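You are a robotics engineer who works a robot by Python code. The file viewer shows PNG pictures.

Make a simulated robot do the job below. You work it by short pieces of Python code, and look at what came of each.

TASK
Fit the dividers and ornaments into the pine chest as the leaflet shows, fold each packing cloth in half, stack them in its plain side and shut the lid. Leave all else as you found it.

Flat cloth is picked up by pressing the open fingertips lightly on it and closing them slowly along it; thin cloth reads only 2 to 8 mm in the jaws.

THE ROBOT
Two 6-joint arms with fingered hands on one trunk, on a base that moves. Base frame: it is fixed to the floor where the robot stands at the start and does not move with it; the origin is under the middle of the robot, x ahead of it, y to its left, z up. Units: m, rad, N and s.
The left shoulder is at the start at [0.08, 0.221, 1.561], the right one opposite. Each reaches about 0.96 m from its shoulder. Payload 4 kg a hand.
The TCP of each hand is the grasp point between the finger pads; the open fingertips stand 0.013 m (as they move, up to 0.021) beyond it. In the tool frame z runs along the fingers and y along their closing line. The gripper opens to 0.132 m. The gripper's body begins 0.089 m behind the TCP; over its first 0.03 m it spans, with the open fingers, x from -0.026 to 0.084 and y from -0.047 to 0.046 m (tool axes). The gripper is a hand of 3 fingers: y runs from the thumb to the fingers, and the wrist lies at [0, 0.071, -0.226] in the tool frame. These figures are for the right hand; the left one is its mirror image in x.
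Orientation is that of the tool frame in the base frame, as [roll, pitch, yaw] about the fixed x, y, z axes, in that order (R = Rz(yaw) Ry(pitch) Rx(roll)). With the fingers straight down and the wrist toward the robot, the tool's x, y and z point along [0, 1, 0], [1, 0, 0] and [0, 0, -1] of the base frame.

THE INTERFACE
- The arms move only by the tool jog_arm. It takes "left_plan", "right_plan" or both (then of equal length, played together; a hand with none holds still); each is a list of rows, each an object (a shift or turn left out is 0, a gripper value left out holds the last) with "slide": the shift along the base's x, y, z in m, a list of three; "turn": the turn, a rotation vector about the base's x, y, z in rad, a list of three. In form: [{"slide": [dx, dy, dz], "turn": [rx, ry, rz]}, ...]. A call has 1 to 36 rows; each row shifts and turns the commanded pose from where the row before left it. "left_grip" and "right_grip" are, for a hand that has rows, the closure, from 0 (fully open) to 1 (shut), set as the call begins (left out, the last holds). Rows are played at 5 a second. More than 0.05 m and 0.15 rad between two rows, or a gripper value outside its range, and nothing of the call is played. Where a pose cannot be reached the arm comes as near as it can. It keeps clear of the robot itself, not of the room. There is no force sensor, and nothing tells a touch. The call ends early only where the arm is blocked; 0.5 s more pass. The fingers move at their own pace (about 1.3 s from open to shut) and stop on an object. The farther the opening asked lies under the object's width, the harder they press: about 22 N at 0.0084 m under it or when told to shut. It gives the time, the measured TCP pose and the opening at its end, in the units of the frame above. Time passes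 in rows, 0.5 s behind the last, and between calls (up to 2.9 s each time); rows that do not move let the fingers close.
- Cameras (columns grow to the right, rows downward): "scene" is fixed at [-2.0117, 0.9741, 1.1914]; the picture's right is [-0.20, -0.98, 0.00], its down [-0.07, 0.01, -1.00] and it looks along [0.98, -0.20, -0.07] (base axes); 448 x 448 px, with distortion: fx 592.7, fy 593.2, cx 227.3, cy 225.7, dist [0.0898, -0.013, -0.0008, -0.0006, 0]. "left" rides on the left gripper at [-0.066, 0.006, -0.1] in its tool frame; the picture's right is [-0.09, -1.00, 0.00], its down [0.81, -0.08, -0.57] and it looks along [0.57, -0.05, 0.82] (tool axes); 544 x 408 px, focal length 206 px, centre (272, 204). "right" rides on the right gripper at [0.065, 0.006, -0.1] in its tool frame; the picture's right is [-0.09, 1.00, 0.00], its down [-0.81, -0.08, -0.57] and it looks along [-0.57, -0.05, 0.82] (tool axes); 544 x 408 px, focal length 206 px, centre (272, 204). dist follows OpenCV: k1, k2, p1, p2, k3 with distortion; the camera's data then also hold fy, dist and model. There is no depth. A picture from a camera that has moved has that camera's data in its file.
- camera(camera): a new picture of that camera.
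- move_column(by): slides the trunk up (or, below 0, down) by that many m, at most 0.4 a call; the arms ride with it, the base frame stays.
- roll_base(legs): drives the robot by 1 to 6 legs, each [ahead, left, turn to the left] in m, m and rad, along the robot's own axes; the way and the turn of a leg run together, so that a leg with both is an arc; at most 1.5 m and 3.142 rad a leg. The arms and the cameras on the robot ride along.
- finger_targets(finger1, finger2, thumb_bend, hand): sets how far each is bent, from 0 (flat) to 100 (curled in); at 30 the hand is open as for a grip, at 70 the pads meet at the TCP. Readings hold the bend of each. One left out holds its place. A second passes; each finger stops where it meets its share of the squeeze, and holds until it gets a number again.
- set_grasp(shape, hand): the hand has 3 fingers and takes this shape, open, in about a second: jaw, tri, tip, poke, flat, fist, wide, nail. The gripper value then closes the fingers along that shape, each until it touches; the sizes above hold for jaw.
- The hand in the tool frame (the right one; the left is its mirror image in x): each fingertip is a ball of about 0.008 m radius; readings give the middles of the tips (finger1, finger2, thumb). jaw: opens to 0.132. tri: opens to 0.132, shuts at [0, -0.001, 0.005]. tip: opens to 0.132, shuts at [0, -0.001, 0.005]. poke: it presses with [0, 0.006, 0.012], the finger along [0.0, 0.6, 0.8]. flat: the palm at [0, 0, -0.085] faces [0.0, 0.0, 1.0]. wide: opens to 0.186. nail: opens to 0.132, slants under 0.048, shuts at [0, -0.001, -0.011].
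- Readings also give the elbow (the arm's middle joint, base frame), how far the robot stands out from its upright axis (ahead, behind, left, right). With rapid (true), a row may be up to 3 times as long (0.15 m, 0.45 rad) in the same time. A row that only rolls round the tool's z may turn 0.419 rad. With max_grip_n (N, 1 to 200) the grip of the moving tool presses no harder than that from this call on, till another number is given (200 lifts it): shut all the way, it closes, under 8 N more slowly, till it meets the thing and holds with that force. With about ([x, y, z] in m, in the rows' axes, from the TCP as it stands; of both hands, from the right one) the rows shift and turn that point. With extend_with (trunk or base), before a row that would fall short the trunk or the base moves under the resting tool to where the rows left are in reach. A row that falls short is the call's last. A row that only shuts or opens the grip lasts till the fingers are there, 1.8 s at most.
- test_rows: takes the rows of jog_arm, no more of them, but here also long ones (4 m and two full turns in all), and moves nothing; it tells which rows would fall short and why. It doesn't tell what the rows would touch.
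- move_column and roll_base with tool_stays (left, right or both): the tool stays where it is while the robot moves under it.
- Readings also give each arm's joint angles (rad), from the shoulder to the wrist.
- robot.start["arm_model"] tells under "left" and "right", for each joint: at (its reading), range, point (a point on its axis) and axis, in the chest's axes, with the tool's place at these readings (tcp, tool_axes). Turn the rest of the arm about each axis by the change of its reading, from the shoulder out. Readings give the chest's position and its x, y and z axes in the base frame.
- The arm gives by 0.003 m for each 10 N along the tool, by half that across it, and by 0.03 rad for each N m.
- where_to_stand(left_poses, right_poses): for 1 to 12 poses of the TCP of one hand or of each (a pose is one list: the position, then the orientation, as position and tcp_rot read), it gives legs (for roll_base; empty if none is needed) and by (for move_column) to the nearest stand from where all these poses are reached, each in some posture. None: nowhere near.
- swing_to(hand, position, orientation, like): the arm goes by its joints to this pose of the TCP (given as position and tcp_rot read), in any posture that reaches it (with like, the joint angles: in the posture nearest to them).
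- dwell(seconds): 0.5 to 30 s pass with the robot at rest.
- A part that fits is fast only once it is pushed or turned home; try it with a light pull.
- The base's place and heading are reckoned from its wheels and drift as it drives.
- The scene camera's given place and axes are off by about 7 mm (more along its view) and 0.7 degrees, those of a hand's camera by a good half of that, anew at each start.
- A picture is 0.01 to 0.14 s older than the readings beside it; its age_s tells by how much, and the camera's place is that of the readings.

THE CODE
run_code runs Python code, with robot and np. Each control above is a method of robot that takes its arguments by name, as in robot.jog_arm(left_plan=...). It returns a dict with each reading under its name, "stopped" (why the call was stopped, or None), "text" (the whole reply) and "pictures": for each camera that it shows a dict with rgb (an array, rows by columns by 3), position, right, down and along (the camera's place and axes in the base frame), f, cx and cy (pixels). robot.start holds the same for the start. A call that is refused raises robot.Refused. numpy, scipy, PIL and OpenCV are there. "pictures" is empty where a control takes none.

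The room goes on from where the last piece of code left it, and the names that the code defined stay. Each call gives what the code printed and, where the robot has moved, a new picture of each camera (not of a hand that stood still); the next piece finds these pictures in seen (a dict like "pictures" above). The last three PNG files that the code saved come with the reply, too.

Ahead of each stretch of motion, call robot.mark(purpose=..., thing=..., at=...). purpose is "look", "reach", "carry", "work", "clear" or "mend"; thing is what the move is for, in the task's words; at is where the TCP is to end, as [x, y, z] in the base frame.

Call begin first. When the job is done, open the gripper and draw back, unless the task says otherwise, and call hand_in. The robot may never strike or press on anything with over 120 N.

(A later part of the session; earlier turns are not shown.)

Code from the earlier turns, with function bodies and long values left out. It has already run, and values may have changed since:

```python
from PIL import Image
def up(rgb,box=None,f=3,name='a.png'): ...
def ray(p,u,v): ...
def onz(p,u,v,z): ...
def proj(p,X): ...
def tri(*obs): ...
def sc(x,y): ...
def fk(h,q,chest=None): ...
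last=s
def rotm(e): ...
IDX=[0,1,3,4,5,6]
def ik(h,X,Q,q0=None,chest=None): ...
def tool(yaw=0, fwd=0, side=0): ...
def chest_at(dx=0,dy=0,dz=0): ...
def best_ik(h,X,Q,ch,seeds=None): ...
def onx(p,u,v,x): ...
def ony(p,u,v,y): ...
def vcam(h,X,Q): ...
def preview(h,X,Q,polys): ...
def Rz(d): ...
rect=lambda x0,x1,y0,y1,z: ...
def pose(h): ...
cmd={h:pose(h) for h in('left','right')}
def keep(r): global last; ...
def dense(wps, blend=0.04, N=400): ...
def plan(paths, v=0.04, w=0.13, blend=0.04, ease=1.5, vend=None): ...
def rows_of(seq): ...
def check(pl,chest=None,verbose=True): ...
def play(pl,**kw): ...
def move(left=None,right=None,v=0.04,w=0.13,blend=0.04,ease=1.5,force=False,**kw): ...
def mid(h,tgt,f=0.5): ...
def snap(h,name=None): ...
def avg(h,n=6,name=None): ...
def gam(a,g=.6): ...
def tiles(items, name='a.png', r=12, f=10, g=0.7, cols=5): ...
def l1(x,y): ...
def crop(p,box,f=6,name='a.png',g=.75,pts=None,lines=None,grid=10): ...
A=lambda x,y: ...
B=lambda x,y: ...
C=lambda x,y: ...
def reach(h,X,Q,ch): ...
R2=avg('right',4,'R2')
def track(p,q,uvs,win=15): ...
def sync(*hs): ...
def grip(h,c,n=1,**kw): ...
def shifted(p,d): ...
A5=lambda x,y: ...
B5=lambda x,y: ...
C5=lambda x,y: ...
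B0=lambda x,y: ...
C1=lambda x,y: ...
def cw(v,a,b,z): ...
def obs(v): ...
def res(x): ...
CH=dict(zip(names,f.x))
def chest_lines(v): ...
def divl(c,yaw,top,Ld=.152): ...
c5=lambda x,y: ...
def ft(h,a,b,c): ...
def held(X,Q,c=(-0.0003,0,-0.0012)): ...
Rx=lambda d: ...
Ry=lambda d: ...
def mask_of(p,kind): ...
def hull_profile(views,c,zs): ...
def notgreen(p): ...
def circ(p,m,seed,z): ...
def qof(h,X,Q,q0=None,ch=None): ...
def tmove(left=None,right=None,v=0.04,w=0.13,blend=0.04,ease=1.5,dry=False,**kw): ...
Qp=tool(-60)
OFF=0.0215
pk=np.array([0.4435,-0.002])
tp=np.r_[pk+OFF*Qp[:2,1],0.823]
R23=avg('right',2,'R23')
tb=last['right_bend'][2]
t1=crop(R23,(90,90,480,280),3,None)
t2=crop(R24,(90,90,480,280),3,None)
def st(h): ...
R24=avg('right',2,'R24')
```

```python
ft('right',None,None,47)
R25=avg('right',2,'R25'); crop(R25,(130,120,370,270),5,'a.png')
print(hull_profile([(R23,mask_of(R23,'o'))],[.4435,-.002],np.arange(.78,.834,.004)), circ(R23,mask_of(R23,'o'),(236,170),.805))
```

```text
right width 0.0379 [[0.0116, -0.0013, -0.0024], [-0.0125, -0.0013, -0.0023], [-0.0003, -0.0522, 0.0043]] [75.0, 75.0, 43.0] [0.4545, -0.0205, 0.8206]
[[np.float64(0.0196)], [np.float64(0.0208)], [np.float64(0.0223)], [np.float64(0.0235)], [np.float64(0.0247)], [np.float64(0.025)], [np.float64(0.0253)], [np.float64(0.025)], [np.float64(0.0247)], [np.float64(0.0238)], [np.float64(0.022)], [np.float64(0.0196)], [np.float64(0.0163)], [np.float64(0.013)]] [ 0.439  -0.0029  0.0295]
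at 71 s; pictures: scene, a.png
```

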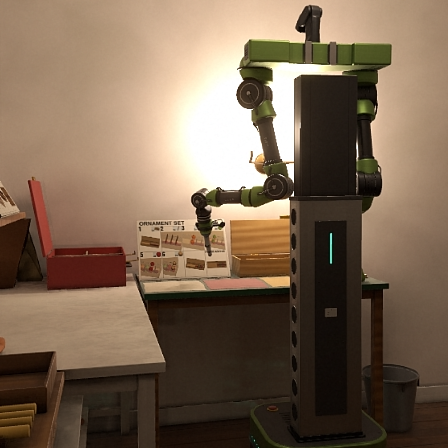

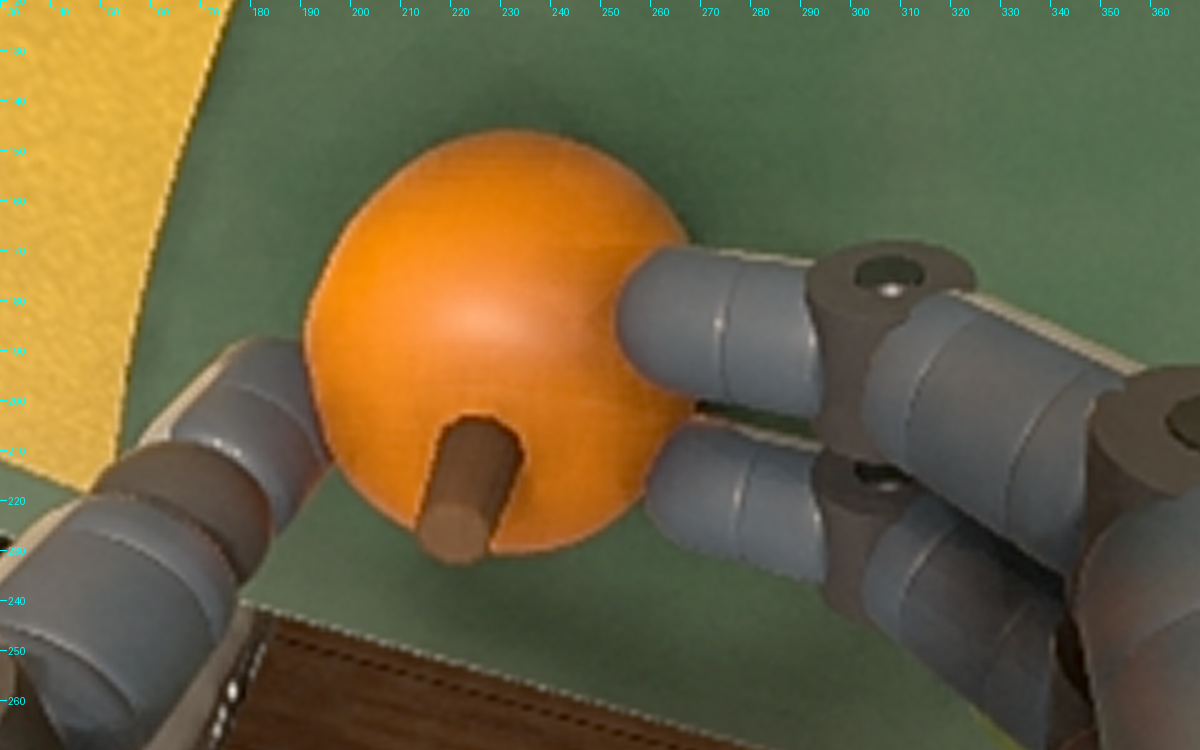

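```python
sync('right'); X0,Qp=cmd['right']
robot.mark(purpose='carry',thing='pumpkin',at=[0.718,0.030,0.839])
move(right=[(X0+[0,0,0.02],Qp)],v=0.01); st('right')
R26=avg('right',2,'R26'); crop(R26,(130,120,370,270),5,'a.png')
```

```text
right 4 rows, worst ik 0.0 min [ 0.16 -0.46  1.64  0.52 -1.72  0.81] max [ 0.16 -0.44  1.72  0.53 -1.67  0.84]
right at [ 0.4548 -0.0203  0.8401] err mm [ 0.3  0.2 -0.5] rot err [-0.002 -0.004 -0.   ] w 0.0379
right width 0.0379 [[0.0116, -0.0013, -0.0024], [-0.0125, -0.0013, -0.0023], [-0.0003, -0.0522, 0.0043]] [75.0, 75.0, 43.0] [0.4548, -0.0203, 0.8401] t 72.0
at 72 s; pictures: scene, right, a.png
```

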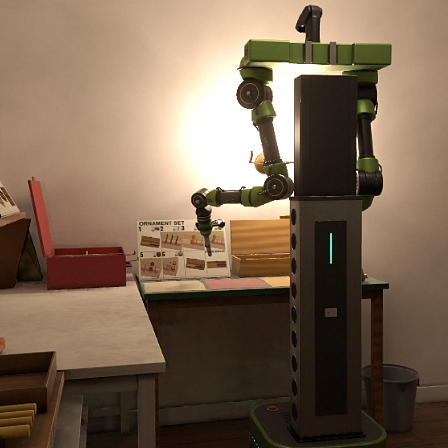

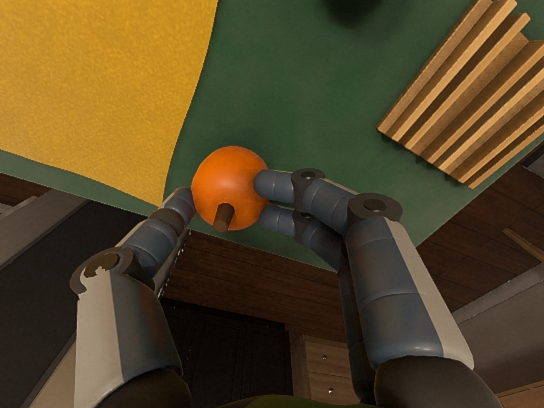

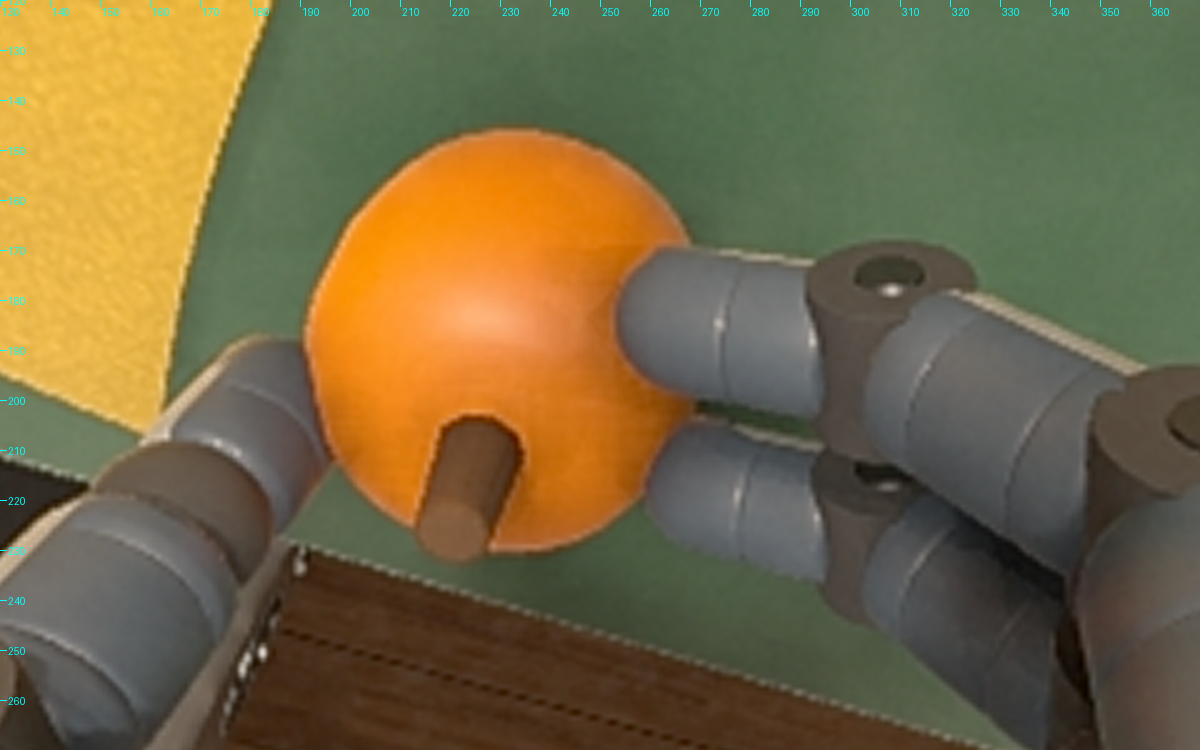

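```python
CH['x0']-=0.0005
def cell(col,back,da=0,db=0):
    b={1:.2394,2:.1705,3:.101,4:.0318}[col]; return cw(CH,(.124 if back else .0315)+da,b+db,0)[:2]
sync('right'); Qc=tool(-50); c=cell(1,0,.001,-.001); OFFP=0.0248
T=np.r_[c+OFFP*Qc[:2,1],0.8355]; print(c,T)
tmove(right=[([.462,-.018,.921],tool(-62)),([.62,.01,.921],tool(-62)),(np.r_[T[:2]-[.004,0],.92],tool(-54)),(np.r_[T[:2],.895],Qc)],v=[.025,.03,.025,.015],blend=[.04,.04,.006])
R27=avg('right',2,'R27'); st('right')
def ring(c,z,r): th=np.linspace(0,2*np.pi,40); return np.c_[c[0]+r*np.cos(th),c[1]+r*np.sin(th),np.full(40,z)]
crop(R27,(60,0,460,330),3.3,'a.png',lines=chest_lines(CH)+[ring(c,last['right_position'][2]-.0156,.0245),ring(c,.7915,.0245)])
```

```text
[0.6989 0.0498] [0.7148 0.0308 0.8355]
right 15 rows, worst ik 0.0 min [-0.07 -0.5   1.23  0.53 -1.89  0.84] max [ 0.15  0.21  1.95  0.64 -1.71  1.19]
right at [0.7147 0.0313 0.8944] err mm [-0.1  0.5 -0.6] rot err [ 0.003  0.005 -0.002] w 0.0379
right width 0.0379 [[0.0116, -0.0013, -0.0024], [-0.0125, -0.0013, -0.0023], [-0.0003, -0.0522, 0.0043]] [76.0, 75.0, 43.0] [0.7147, 0.0313, 0.8944] t 75.5
at 75 s; pictures: scene, right, a.png
```

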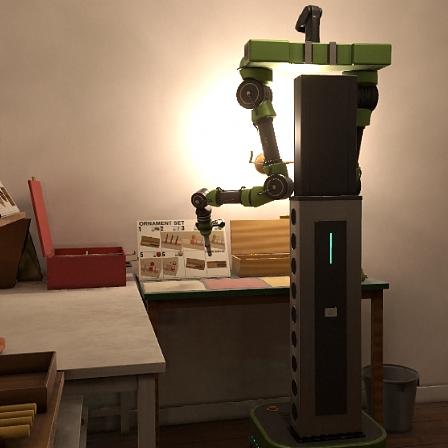

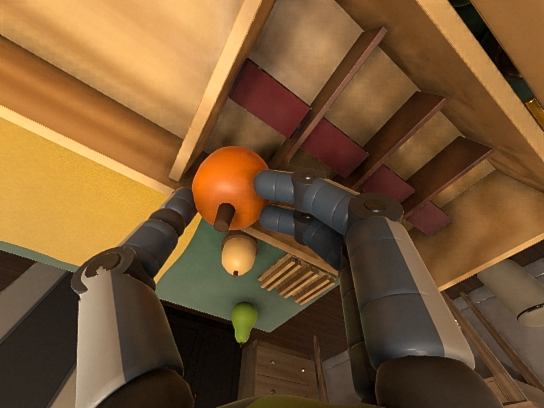

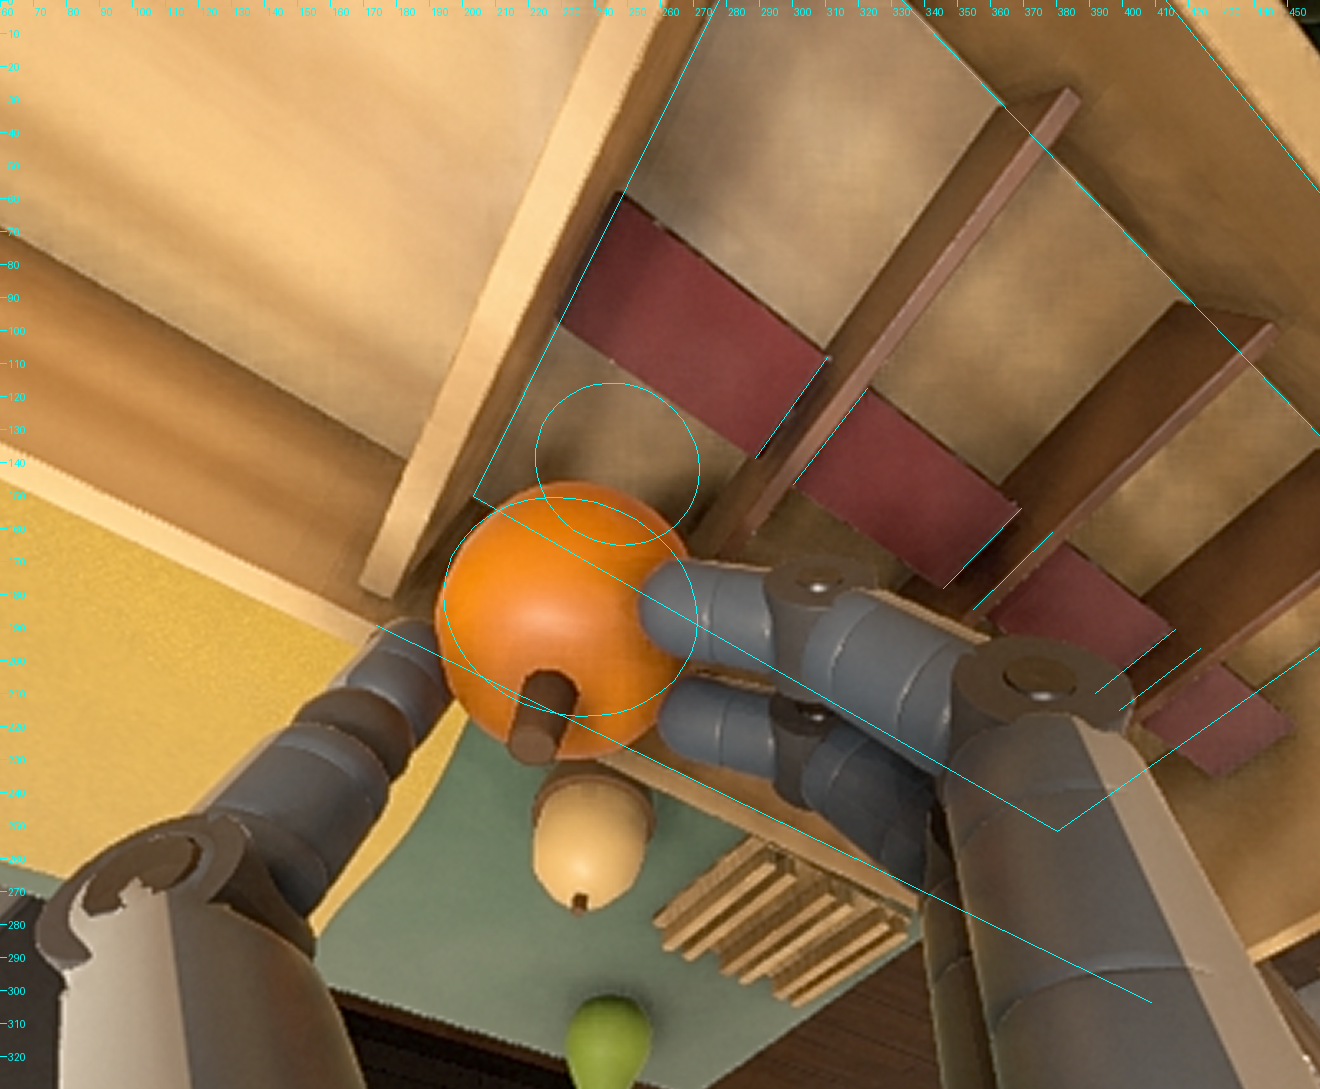

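```python
sync('right'); T=np.r_[c+0.0255*Qc[:2,1],0.8355]
move(right=[(T+[0,0,.015],Qc),(T,Qc)],v=[.015,.008],blend=0,ease=1)
if abs(last['right_position'][2]-T[2])<0.002:
    robot.mark(purpose='clear',thing='pumpkin',at=(T+[0,0,.07]).tolist())
    ft('right',70.5,70.5,41.5)
R28=avg('right',2,'R28'); crop(R28,(60,0,460,330),3.3,'a.png',lines=[ring(c,.7915+.026,.0245)])
```

```text
right 6 rows, worst ik 0.0 min [-0.07  0.21  0.96  0.55 -1.85  0.87] max [-0.07  0.27  1.23  0.58 -1.68  0.99]
right at [0.7163 0.03   0.8356] err mm [ 1.1 -0.3  0.1] rot err [ 0.    -0.003 -0.003] w 0.0379
right width 0.0479 [[0.0115, 0.0083, 0.0036], [-0.0119, 0.0042, 0.0017], [0.0, -0.0543, 0.0053]] [71.0, 72.0, 42.0] [0.7159, 0.0298, 0.8366]
at 78 s; pictures: scene, right, a.png
```

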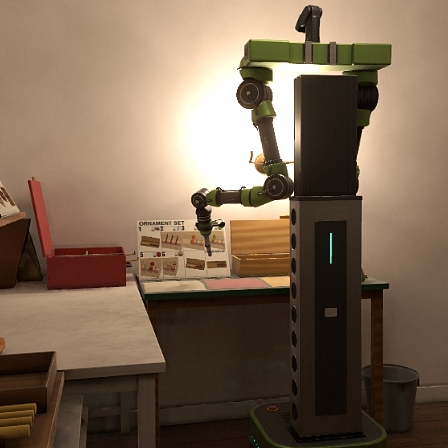

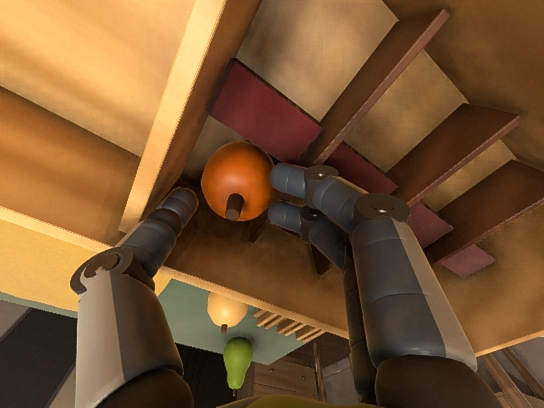

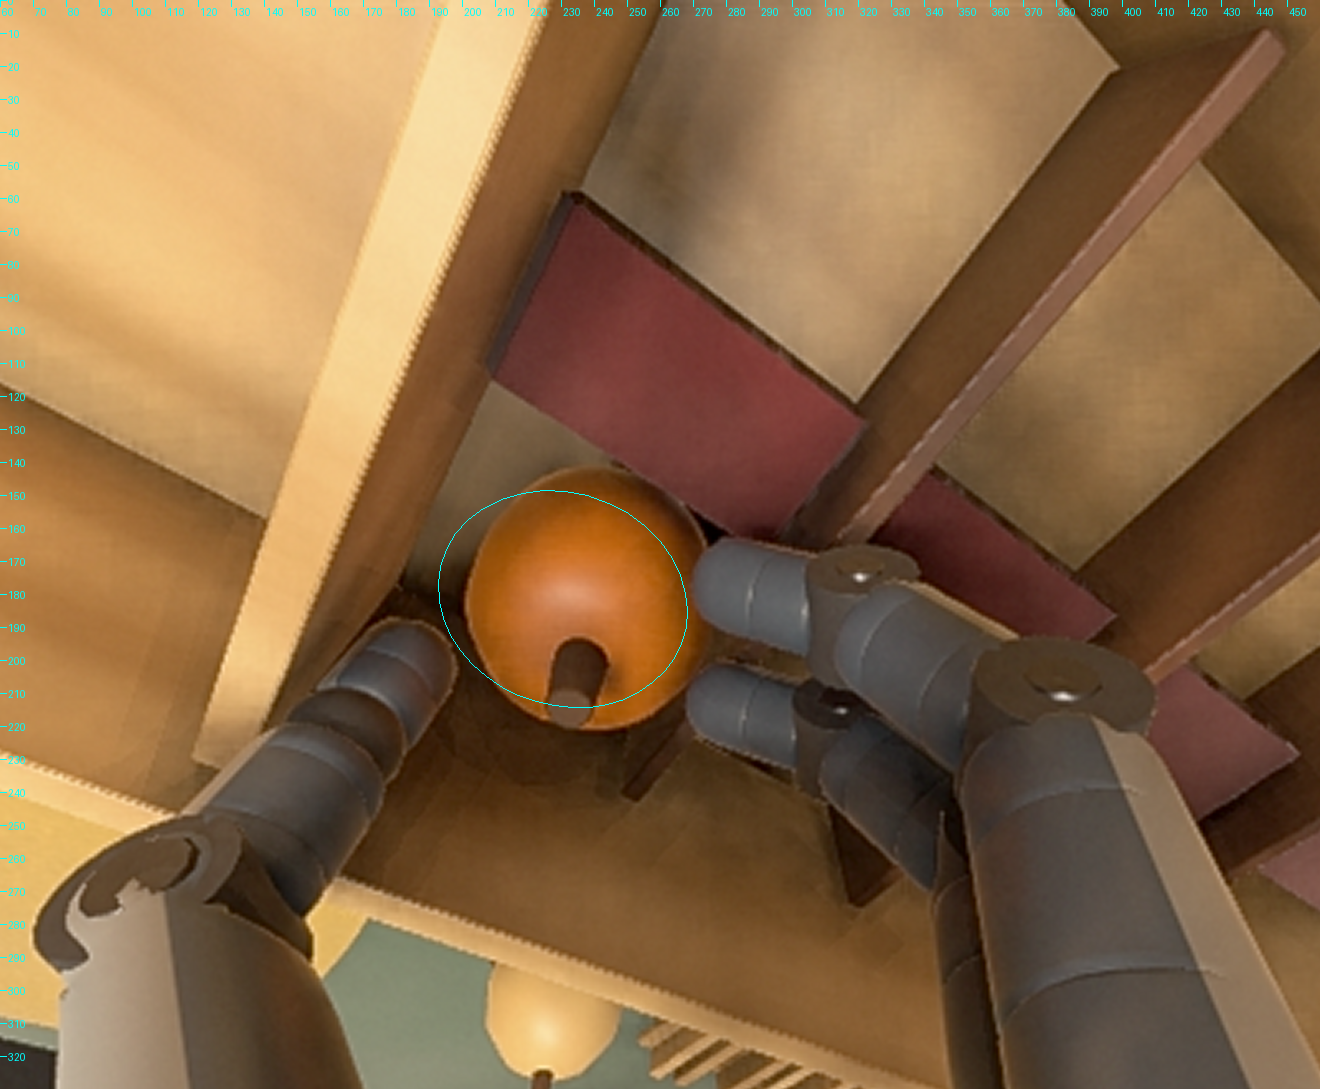

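```python
HINGE=np.array([0.831,0.093,0.869]); LL=0.1715
def lidpt(th,r,n,y=0):
    t=np.radians(th); return HINGE+r*np.array([-np.cos(t),0,np.sin(t)])+n*np.array([np.sin(t),0,np.cos(t)])+[0,y,0]
LAMPS=[np.array([.73,.066,1.30]),np.array([.73,.30,1.30]),np.array([.84,.125,1.30]),np.array([.84,.24,1.30])]
for h,sg in(('right',1),):
  for th,fw,sd in((100,30,30),(100,35,35),(100,35,45),(100,45,30),(100,45,45),(100,30,55),(70,40,35),(45,50,20),(20,65,10),(0,75,0),(0,70,15)):
    X=lidpt(th,LL+.005,.005); Q=tool(0,fw,sd*sg); q,e=ik(h,X,Q,[0,.3,0,1.5,0,-1.5,0]); pts=fk(h,q)[2]
    print(th,fw,sd,X.round(3),q[IDX].round(2),round(e,3),'wrist',pts[5].round(3),'elbow',pts[3].round(2),'lamp d',round(min(np.linalg.norm(pts[5]-l) for l in LAMPS),3))
# lid as seen so far
print(proj(R2,np.array([lidpt(100,0,0,-.285),lidpt(100,.1,0,-.285)])))
crop(R2,(200,290,400,408),6,'a.png',lines=[[lidpt(100,0,0,-.289),lidpt(100,LL,0,-.289)],[lidpt(100,0,0,-.289),lidpt(100,0,0,.289)]])
```

```text
100 30 30 [0.867 0.093 1.042] [-0.06  0.34  1.41  0.55 -1.86  0.15] 0.0 wrist [ 0.815 -0.022  1.242] elbow [ 0.47 -0.04  1.22] lamp d 0.136
100 35 35 [0.867 0.093 1.042] [-0.04  0.28  1.45  0.63 -1.77  0.12] 0.0 wrist [ 0.795 -0.036  1.227] elbow [ 0.45 -0.05  1.21] lamp d 0.142
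100 35 45 [0.867 0.093 1.042] [ 0.03  0.27  1.38  0.79 -1.74  0.04] 0.0 wrist [ 0.795 -0.066  1.201] elbow [ 0.45 -0.06  1.21] lamp d 0.178
100 45 30 [0.867 0.093 1.042] [-0.09  0.17  1.58  0.51 -1.6   0.17] 0.0 wrist [ 0.757 -0.012  1.223] elbow [ 0.42 -0.04  1.2 ] lamp d 0.112
100 45 45 [0.867 0.093 1.042] [ 0.    0.17  1.49  0.78 -1.55  0.06] 0.0 wrist [ 0.757 -0.055  1.19 ] elbow [ 0.41 -0.05  1.2 ] lamp d 0.166
100 30 55 [0.867 0.093 1.042] [ 0.08  0.35  1.2   0.94 -1.8  -0.07] 0.0 wrist [ 0.815 -0.096  1.174] elbow [ 0.48 -0.07  1.22] lamp d 0.222
70 40 35 [0.775 0.093 1.037] [-0.06 -0.02  1.79  0.62 -1.7   0.16] 0.0 wrist [ 0.684 -0.032  1.215] elbow [ 0.34 -0.05  1.19] lamp d 0.137
45 50 20 [0.71  0.093 0.997] [-0.28 -0.27  1.94  0.28 -1.4   0.3 ] 0.0 wrist [0.582 0.025 1.185] elbow [ 0.25 -0.07  1.19] lamp d 0.192
20 65 10 [0.667 0.093 0.934] [-0.59 -0.4   1.76 -0.13 -0.9   0.68] 0.0 wrist [0.492 0.065 1.091] elbow [ 0.22 -0.11  1.2 ] lamp d 0.316
0 75 0 [0.654 0.093 0.874] [-0.8  -0.32  1.41 -0.65 -0.75  1.21] 0.0 wrist [0.455 0.093 1.001] elbow [ 0.26 -0.11  1.19] lamp d 0.407
0 70 15 [0.654 0.093 0.874] [-0.62 -0.37  1.49 -0.2  -0.55  0.83] 0.0 wrist [0.467 0.056 1.013] elbow [ 0.23 -0.11  1.2 ] lamp d 0.39
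[[230.6488 314.3443]
 [223.5975 381.323 ]]
at 78 s; pictures: a.png
```

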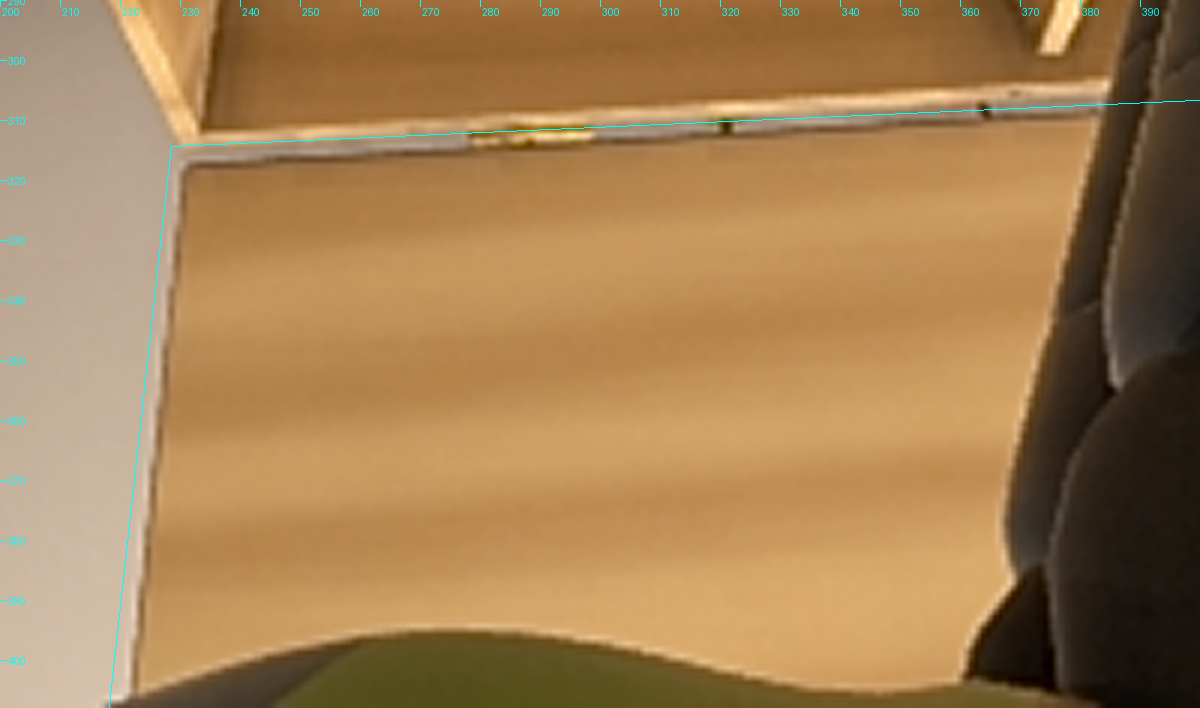

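```python
sync('right'); X0,Q0=cmd['right']; Qo=tool(0,33,40)
tmove(right=[(X0+[0,0,.06],Q0),([.72,.028,.95],tool(-35,20,10)),([.765,.04,1.04],tool(0,35,35))],v=[.02,.035,.035],blend=.02)
R29=avg('right',2,'R29')
robot.mark(purpose='reach',thing='lid',at=lidpt(100,LL+.003,.005).tolist())
tmove(right=[([.81,.055,1.085],tool(0,34,38)),([.843,.07,1.088],Qo)],v=.02,right_grip=0.62)
R30=avg('right',2,'R30'); st('right')
ls=[[lidpt(100,0,0,-.289),lidpt(100,LL,0,-.289),lidpt(100,LL,0,.289)],[lidpt(100,LL,0,-.029),lidpt(100,LL+.018,0,-.029),lidpt(100,LL+.018,0,.029),lidpt(100,LL,0,.029)]]
crop(R29,(0,0,544,408),2.4,'a.png',lines=ls[1:],grid=20); crop(R30,(0,0,544,408),2.4,'b.png',lines=ls[1:],grid=20)
```

```text
right 13 rows, worst ik 0.0 min [-0.06 -0.01  0.96  0.55 -1.89  0.05] max [ 0.09  0.27  1.79  0.63 -1.68  0.97]
right at [0.7647 0.0402 1.0387] err mm [-0.3  0.2 -1.3] rot err [0.004 0.003 0.001] w 0.0508
right 7 rows, worst ik 0.0069 min [ 0.05  0.01  1.6   0.63 -1.92  0.05] max [ 0.09  0.24  1.79  0.74 -1.89  0.15]
right at [0.8427 0.07   1.0871] err mm [-0.3  0.  -0.9] rot err [-0.001  0.002 -0.003] w 0.0503
right width 0.0503 [[0.0122, 0.033, 0.0048], [-0.0122, 0.0331, 0.0053], [0.0001, -0.0347, 0.0034]] [55.0, 55.0, 55.0] [0.8427, 0.07, 1.0871] t 83.5
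at 84 s; pictures: scene, right, a.png, b.png
```

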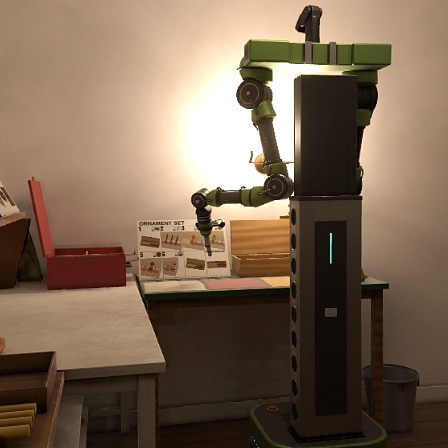

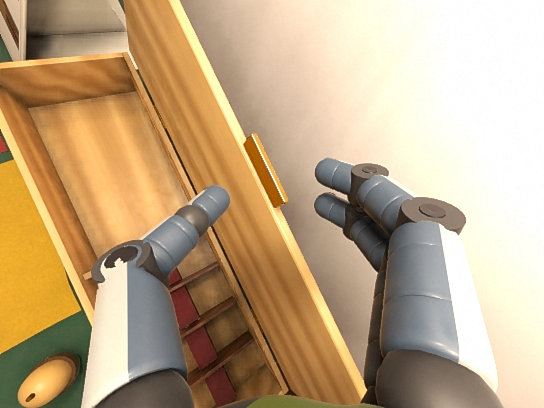

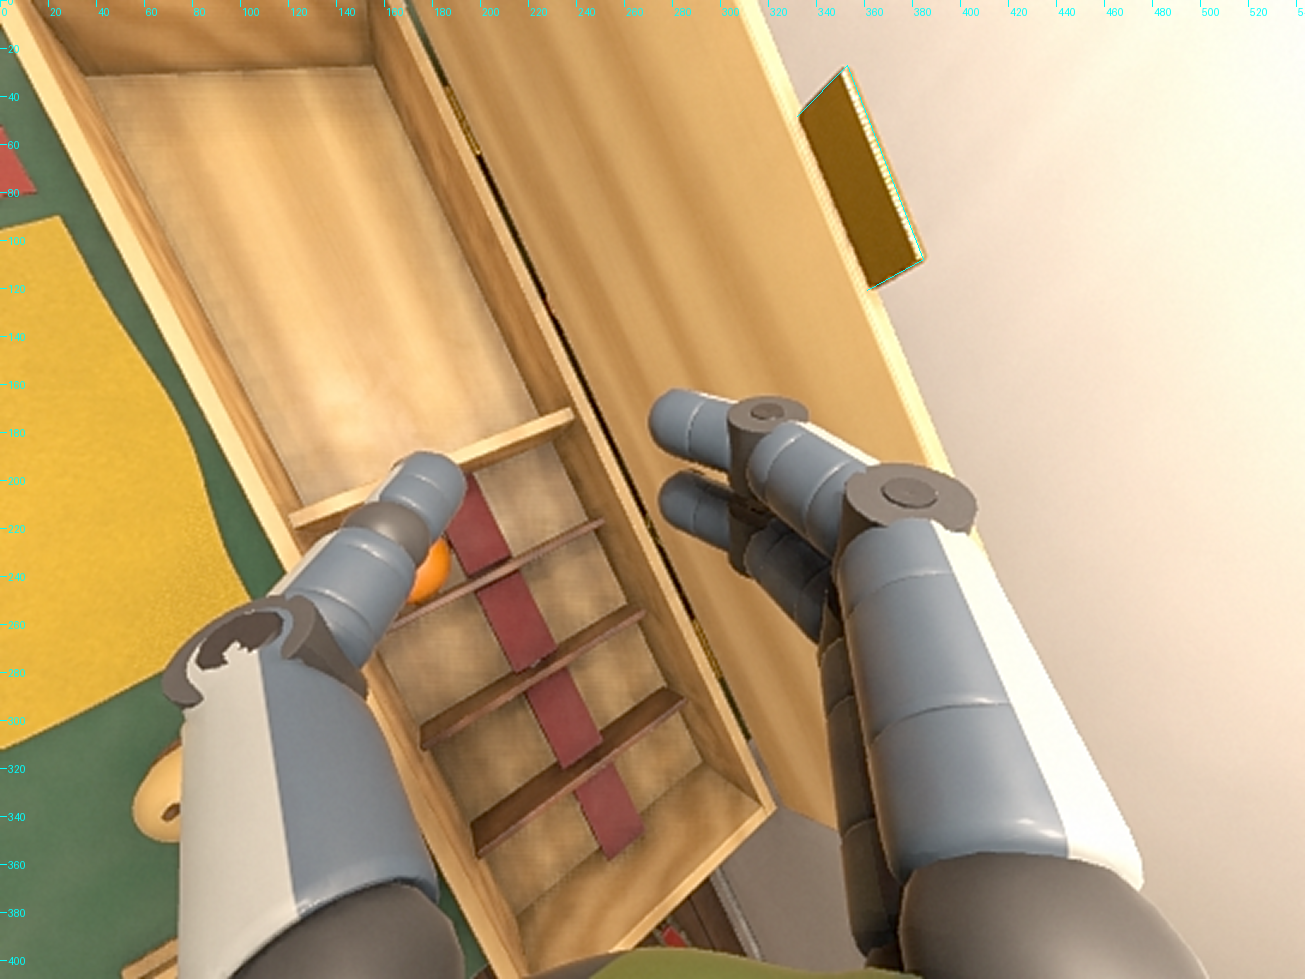

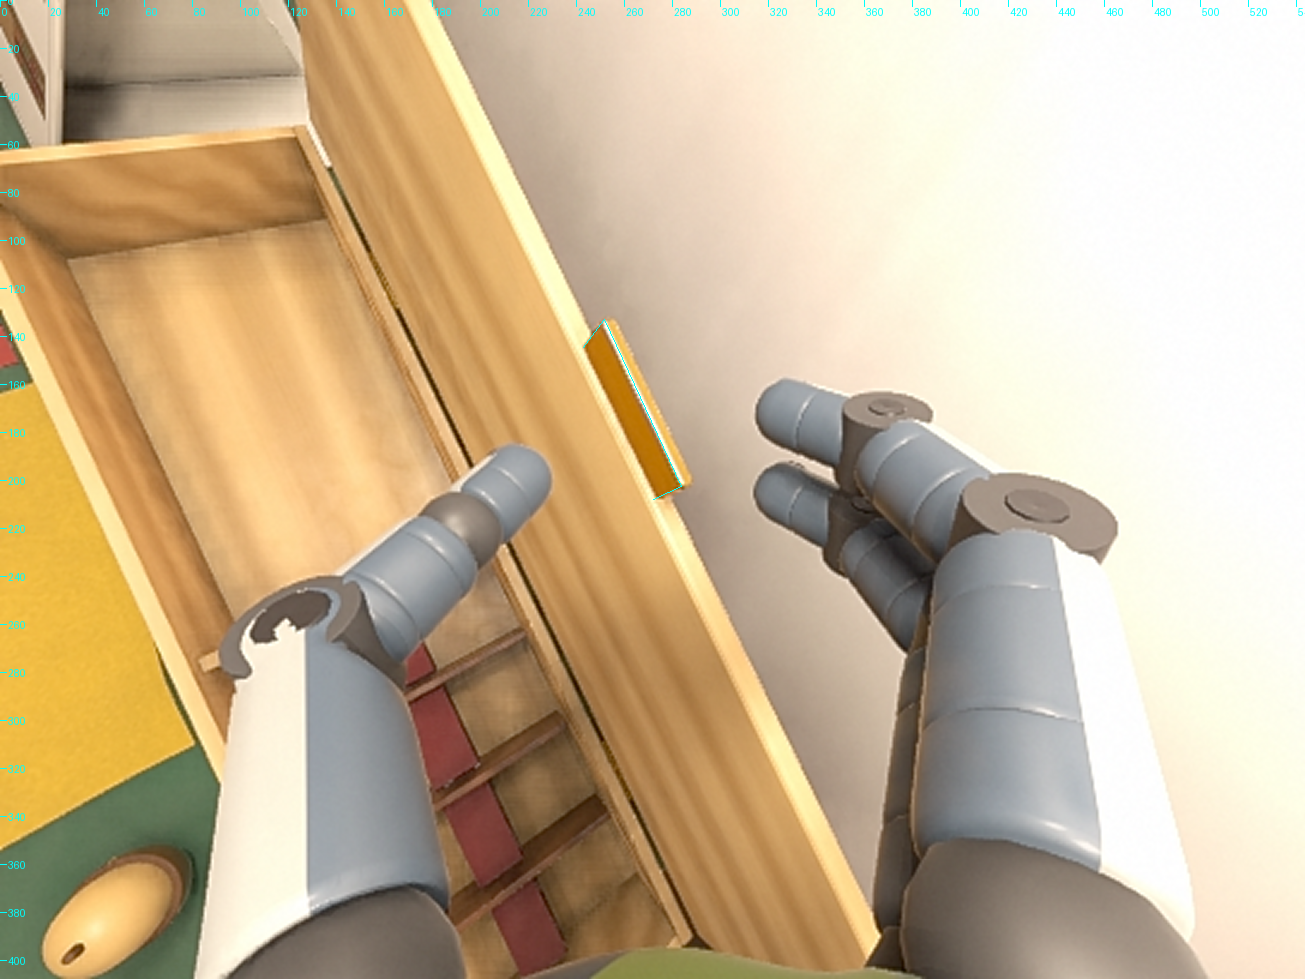

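```python
t1=crop(R29,(320,15,400,135),7,None,g=1.3); t2=crop(R30,(230,115,310,235),7,None,g=1.3); Image.fromarray(np.hstack([t1,t2])).save('a.png')
def tolid(X,th=100):
    t=np.radians(th); d=np.array(X)-HINGE; return np.round([d@[-np.cos(t),0,np.sin(t)]-LL,d@[np.sin(t),0,np.cos(t)],d[1]],4)
for nm,a,b in(('base L',(333,49),(243.2,144)),('base R',(362.5,120.2),(273.3,207.3)),('top L',(350.3,30),(251,135.5)),('top R',(382.5,109),(283,202.5)),('top R back',(386,107),(288,200))):
    X,e=tri((R29,*a),(R30,*b)); print(nm,X,tolid(X),e)
```

```text
base L [0.8614 0.1222 1.0378] [-0.      0.0007  0.0292] [[-0.2, -0.6], [0.3, 0.4]]
base R [0.8617 0.0643 1.0384] [ 0.0007  0.0008 -0.0287] [[0.1, 0.1], [-0.1, -0.1]]
top L [0.8633 0.1217 1.0536] [ 0.0159 -0.0002  0.0287] [[0.2, 0.5], [-0.3, -0.4]]
top R [0.864  0.0643 1.054 ] [ 0.0164  0.0003 -0.0287] [[-0.0, -0.1], [0.1, 0.1]]
top R back [0.8688 0.0646 1.0539] [ 0.0171  0.0051 -0.0284] [[0.1, 0.2], [-0.1, -0.2]]
at 84 s; pictures: a.png
```

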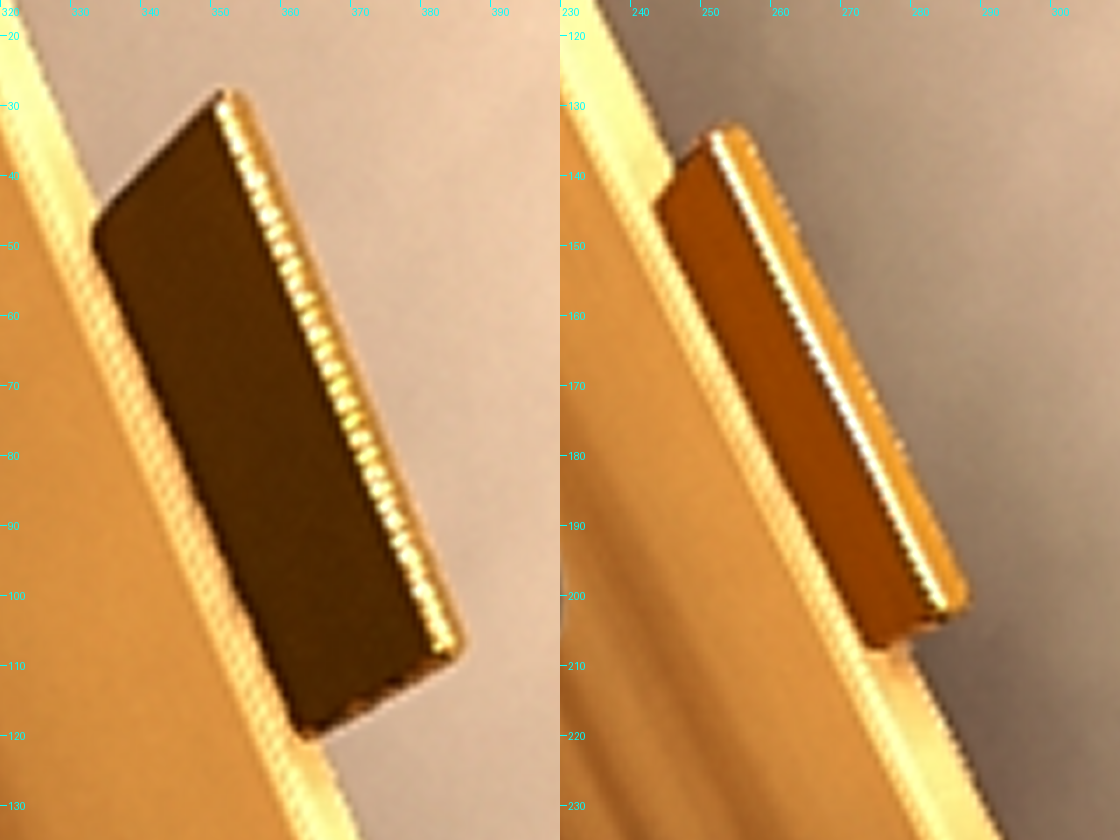

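```python
def finger_caps(tips):
    # capsules (a,b,r) in the tool frame from the tip readings
    caps=[]
    for i,t in enumerate(tips):
        sg=1 if i<2 else -1; y=abs(t[1]) if t[1]*sg>0 else -abs(t[1])
        dip=np.array([t[0],sg*(np.interp(y,[0,.017,.074],[.02,.031,.0667])+(0 if i<2 else .002)),np.interp(y,[0,.017,.074],[-.0145,-.016,-.0207])])
        pip=np.array([t[0],sg*(np.interp(y,[0,.017,.074],[.038,.0417,.054])+(0 if i<2 else .003)),np.interp(y,[0,.017,.074],[-.044,-.0466,-.0539])])
        mcp=np.array([t[0],sg*.033,-.10])
        caps+=[(np.array(t),dip,.008),(dip,pip,.0095),(pip,mcp,.012)]
    return caps
def box_dist(p,lo,hi):
    d=np.maximum(lo-p,p-hi); return np.linalg.norm(np.maximum(d,0),axis=-1)+np.minimum(d.max(-1),0)
def lid_off(th): return np.array([-.002,0,.002])*(1-th/100)
D=0.040
def lid_pose(th,n_extra=0,D=D):
    fw=np.interp(th,[0,20,40,60,80,100],[70,62,52,42,35,33]); sd=np.interp(th,[0,20,40,60,80,100],[5,8,16,26,35,40])
    r=np.interp(th,[0,45,60,70,85,100],[.011,.010,.007,.001,-.009,-.014]); n=np.interp(th,[0,55,70,100],[-.008,-.008,-.011,-.013])
    Q=tool(0,fw,sd); th_c=lidpt(th,LL+r,n+n_extra)+lid_off(th)
    return th_c-Q@np.array([0,-D/2-.001,.004]),Q
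tips=[[.012,D/2,.005],[-.012,D/2,.005],[0,-D/2-.001,.004]]
q=None
for th in range(100,-1,-10):
    X,Q=lid_pose(th); out=[]
    for a,b,r in finger_caps(tips):
        P=np.array([tolid(X+Q@p-lid_off(th),th) for p in np.linspace(a,b,8)])
        out.append(min(box_dist(P,np.array([0,0,-.029]),np.array([.0172,.005,.029])).min(),box_dist(P,np.array([-.17,-.003,-.29]),np.array([0,.006,.29])).min())-r)
    q,e=ik('right',X,Q,q); w=fk('right',q)[2][5]
    print(th,X,'clear mm f1,f2,th',[round(1000*min(out[3*i:3*i+3]),1) for i in range(3)],'tips r',[tolid(X+Q@np.array(t)-lid_off(th),th)[0] for t in tips],q[IDX].round(2),round(e,3),round(min(np.linalg.norm(w-l) for l in LAMPS),3))
```

```text
100 [0.861  0.0835 1.0377] clear mm f1,f2,th [np.float64(3.7), np.float64(5.0), np.float64(2.0)] tips r [np.float64(0.0159), np.float64(0.0007), np.float64(-0.014)] [ 0.02  0.28  1.4   0.71 -1.79  0.06] 0.0 0.17
90 [0.8336 0.0838 1.042 ] clear mm f1,f2,th [np.float64(9.0), np.float64(8.2), np.float64(1.3)] tips r [np.float64(0.0142), np.float64(-0.0004), np.float64(-0.0107)] [ 0.    0.19  1.55  0.67 -1.81  0.11] 0.0 0.148
80 [0.8052 0.0842 1.0432] clear mm f1,f2,th [np.float64(13.4), np.float64(10.0), np.float64(0.7)] tips r [np.float64(0.0135), np.float64(-0.0001), np.float64(-0.0057)] [-0.02  0.11  1.68  0.63 -1.82  0.14] 0.0 0.133
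70 [0.775  0.0848 1.0419] clear mm f1,f2,th [np.float64(16.1), np.float64(11.3), np.float64(0.1)] tips r [np.float64(0.0156), np.float64(0.0041), np.float64(0.001)] [-0.07 -0.    1.82  0.55 -1.77  0.19] 0.0 0.122
60 [0.7461 0.0855 1.0352] clear mm f1,f2,th [np.float64(19.6), np.float64(14.3), np.float64(1.0)] tips r [np.float64(0.0168), np.float64(0.0077), np.float64(0.007)] [-0.13 -0.11  1.92  0.45 -1.69  0.22] 0.0 0.132
50 [0.7192 0.0865 1.02  ] clear mm f1,f2,th [np.float64(21.3), np.float64(15.8), np.float64(0.0)] tips r [np.float64(0.0148), np.float64(0.0082), np.float64(0.009)] [-0.23 -0.23  1.98  0.33 -1.55  0.27] 0.0 0.164
40 [0.6953 0.0878 0.9991] clear mm f1,f2,th [np.float64(21.6), np.float64(16.5), np.float64(0.0)] tips r [np.float64(0.0119), np.float64(0.0076), np.float64(0.0101)] [-0.34 -0.32  1.98  0.19 -1.37  0.36] 0.0 0.206
30 [0.6762 0.0889 0.9737] clear mm f1,f2,th [np.float64(21.4), np.float64(16.7), np.float64(0.0)] tips r [np.float64(0.0081), np.float64(0.0056), np.float64(0.0103)] [-0.46 -0.38  1.93  0.05 -1.19  0.48] 0.0 0.253
20 [0.6619 0.0902 0.9456] clear mm f1,f2,th [np.float64(20.0), np.float64(16.8), np.float64(0.0)] tips r [np.float64(0.0043), np.float64(0.0032), np.float64(0.0106)] [-0.58 -0.41  1.83 -0.11 -1.03  0.65] 0.0 0.3
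10 [0.6532 0.0906 0.9153] clear mm f1,f2,th [np.float64(18.6), np.float64(16.0), np.float64(0.0)] tips r [np.float64(0.0001), np.float64(-0.0004), np.float64(0.0108)] [-0.66 -0.4   1.7  -0.25 -0.88  0.81] 0.0 0.342
0 [0.6499 0.0912 0.884 ] clear mm f1,f2,th [np.float64(17.1), np.float64(15.0), np.float64(0.0)] tips r [np.float64(-0.004), np.float64(-0.004), np.float64(0.011)] [-0.73 -0.37  1.53 -0.41 -0.75  1.  ] 0.0 0.383
at 84 s; pictures: none, as the robot has not moved
```

```python
def lid_pose(th,n_extra=0,D=D):
    fw=np.interp(th,[0,20,40,60,80,100],[70,62,52,42,35,33]); sd=np.interp(th,[0,20,40,60,80,100],[5,9,22,34,40,40])
    r=np.interp(th,[0,45,60,70,85,100],[.011,.010,.007,.001,-.009,-.014]); n=np.interp(th,[0,55,70,100],[-.008,-.008,-.011,-.013])
    Q=tool(0,fw,sd); th_c=lidpt(th,LL+r,n+n_extra)+lid_off(th)
    return th_c-Q@np.array([0,-D/2-.001,.004]),Q
sync('right'); X,Q=lid_pose(100)
tmove(right=[(X+[0,-.002,.022],Q),(X,Q)],v=.015,blend=.01)
robot.mark(purpose='work',thing='lid',at=lid_pose(0)[0].tolist())
tmove(right=[lid_pose(t) for t in range(95,54,-5)],v=.016,blend=0,ease=2,right_grip=1-0.024/0.1318)
R31=avg('right',2,'R31'); st('right')
def tabl(th): return [lidpt(th,LL+r,0,y)+lid_off(th) for r,y in((0,-.029),(.0172,-.029),(.0172,.029),(0,.029),(0,-.029))]
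crop(R31,(0,0,544,408),2.4,'a.png',lines=[tabl(55)],grid=20,g=.9)
```

```text
right 6 rows, worst ik 0.0024 min [ 0.02  0.24  1.4   0.71 -1.92  0.06] max [ 0.05  0.28  1.6   0.74 -1.79  0.15]
right at [0.8609 0.0835 1.038 ] err mm [-0.1  0.   0.3] rot err [-0.001  0.002 -0.003] w 0.0503
right 11 rows, worst ik 0.0 min [-0.09 -0.18  1.4   0.53 -1.81  0.06] max [ 0.02  0.28  1.93  0.72 -1.6   0.17]
right at [0.7328 0.0836 1.0278] err mm [ 0.  -0.3  0.4] rot err [0.002 0.002 0.002] w 0.0243
right width 0.0243 [[0.0128, 0.0191, 0.0054], [-0.0123, 0.0203, 0.006], [0.0007, -0.021, 0.0047]] [63.0, 62.0, 62.0] [0.7328, 0.0836, 1.0278] t 87.7
at 88 s; pictures: scene, right, a.png
```

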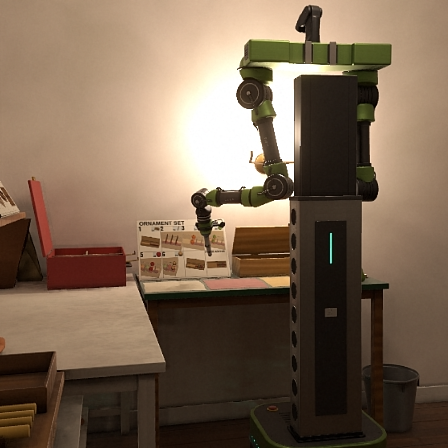

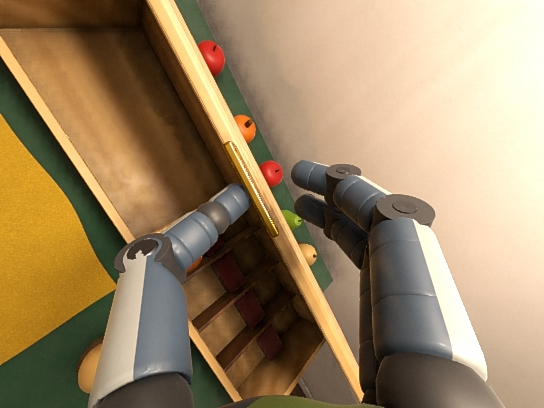

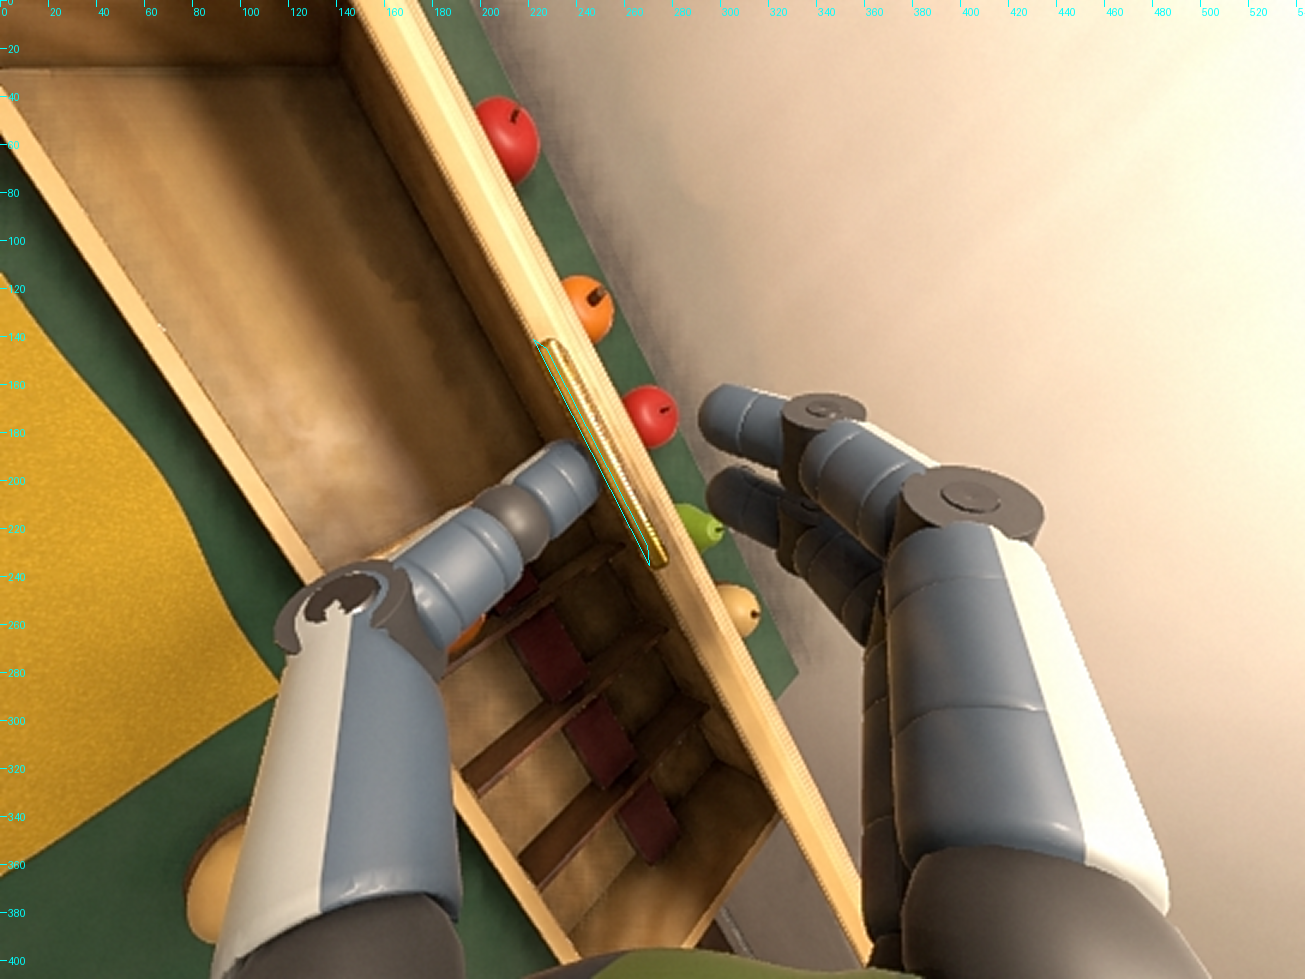

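```python
tmove(right=[lid_pose(t) for t in range(50,9,-5)],v=.016,blend=0,ease=2)
R32=avg('right',2,'R32'); st('right')
crop(R32,(0,0,544,408),2.4,'a.png',lines=[tabl(10)],grid=20,g=.9)
```

```text
right 11 rows, worst ik 0.0 min [-0.65 -0.41  1.7  -0.23 -1.6   0.17] max [-0.09 -0.18  1.97  0.53 -0.87  0.8 ]
right at [0.6525 0.0901 0.9153] err mm [-0.7 -0.4  0.1] rot err [-0.     0.005  0.004] w 0.024
right width 0.024 [[0.0128, 0.0191, 0.0054], [-0.0123, 0.0203, 0.006], [-0.0003, -0.0223, 0.0044]] [63.0, 62.0, 63.0] [0.6525, 0.0901, 0.9153] t 90.5
at 91 s; pictures: scene, right, a.png
```

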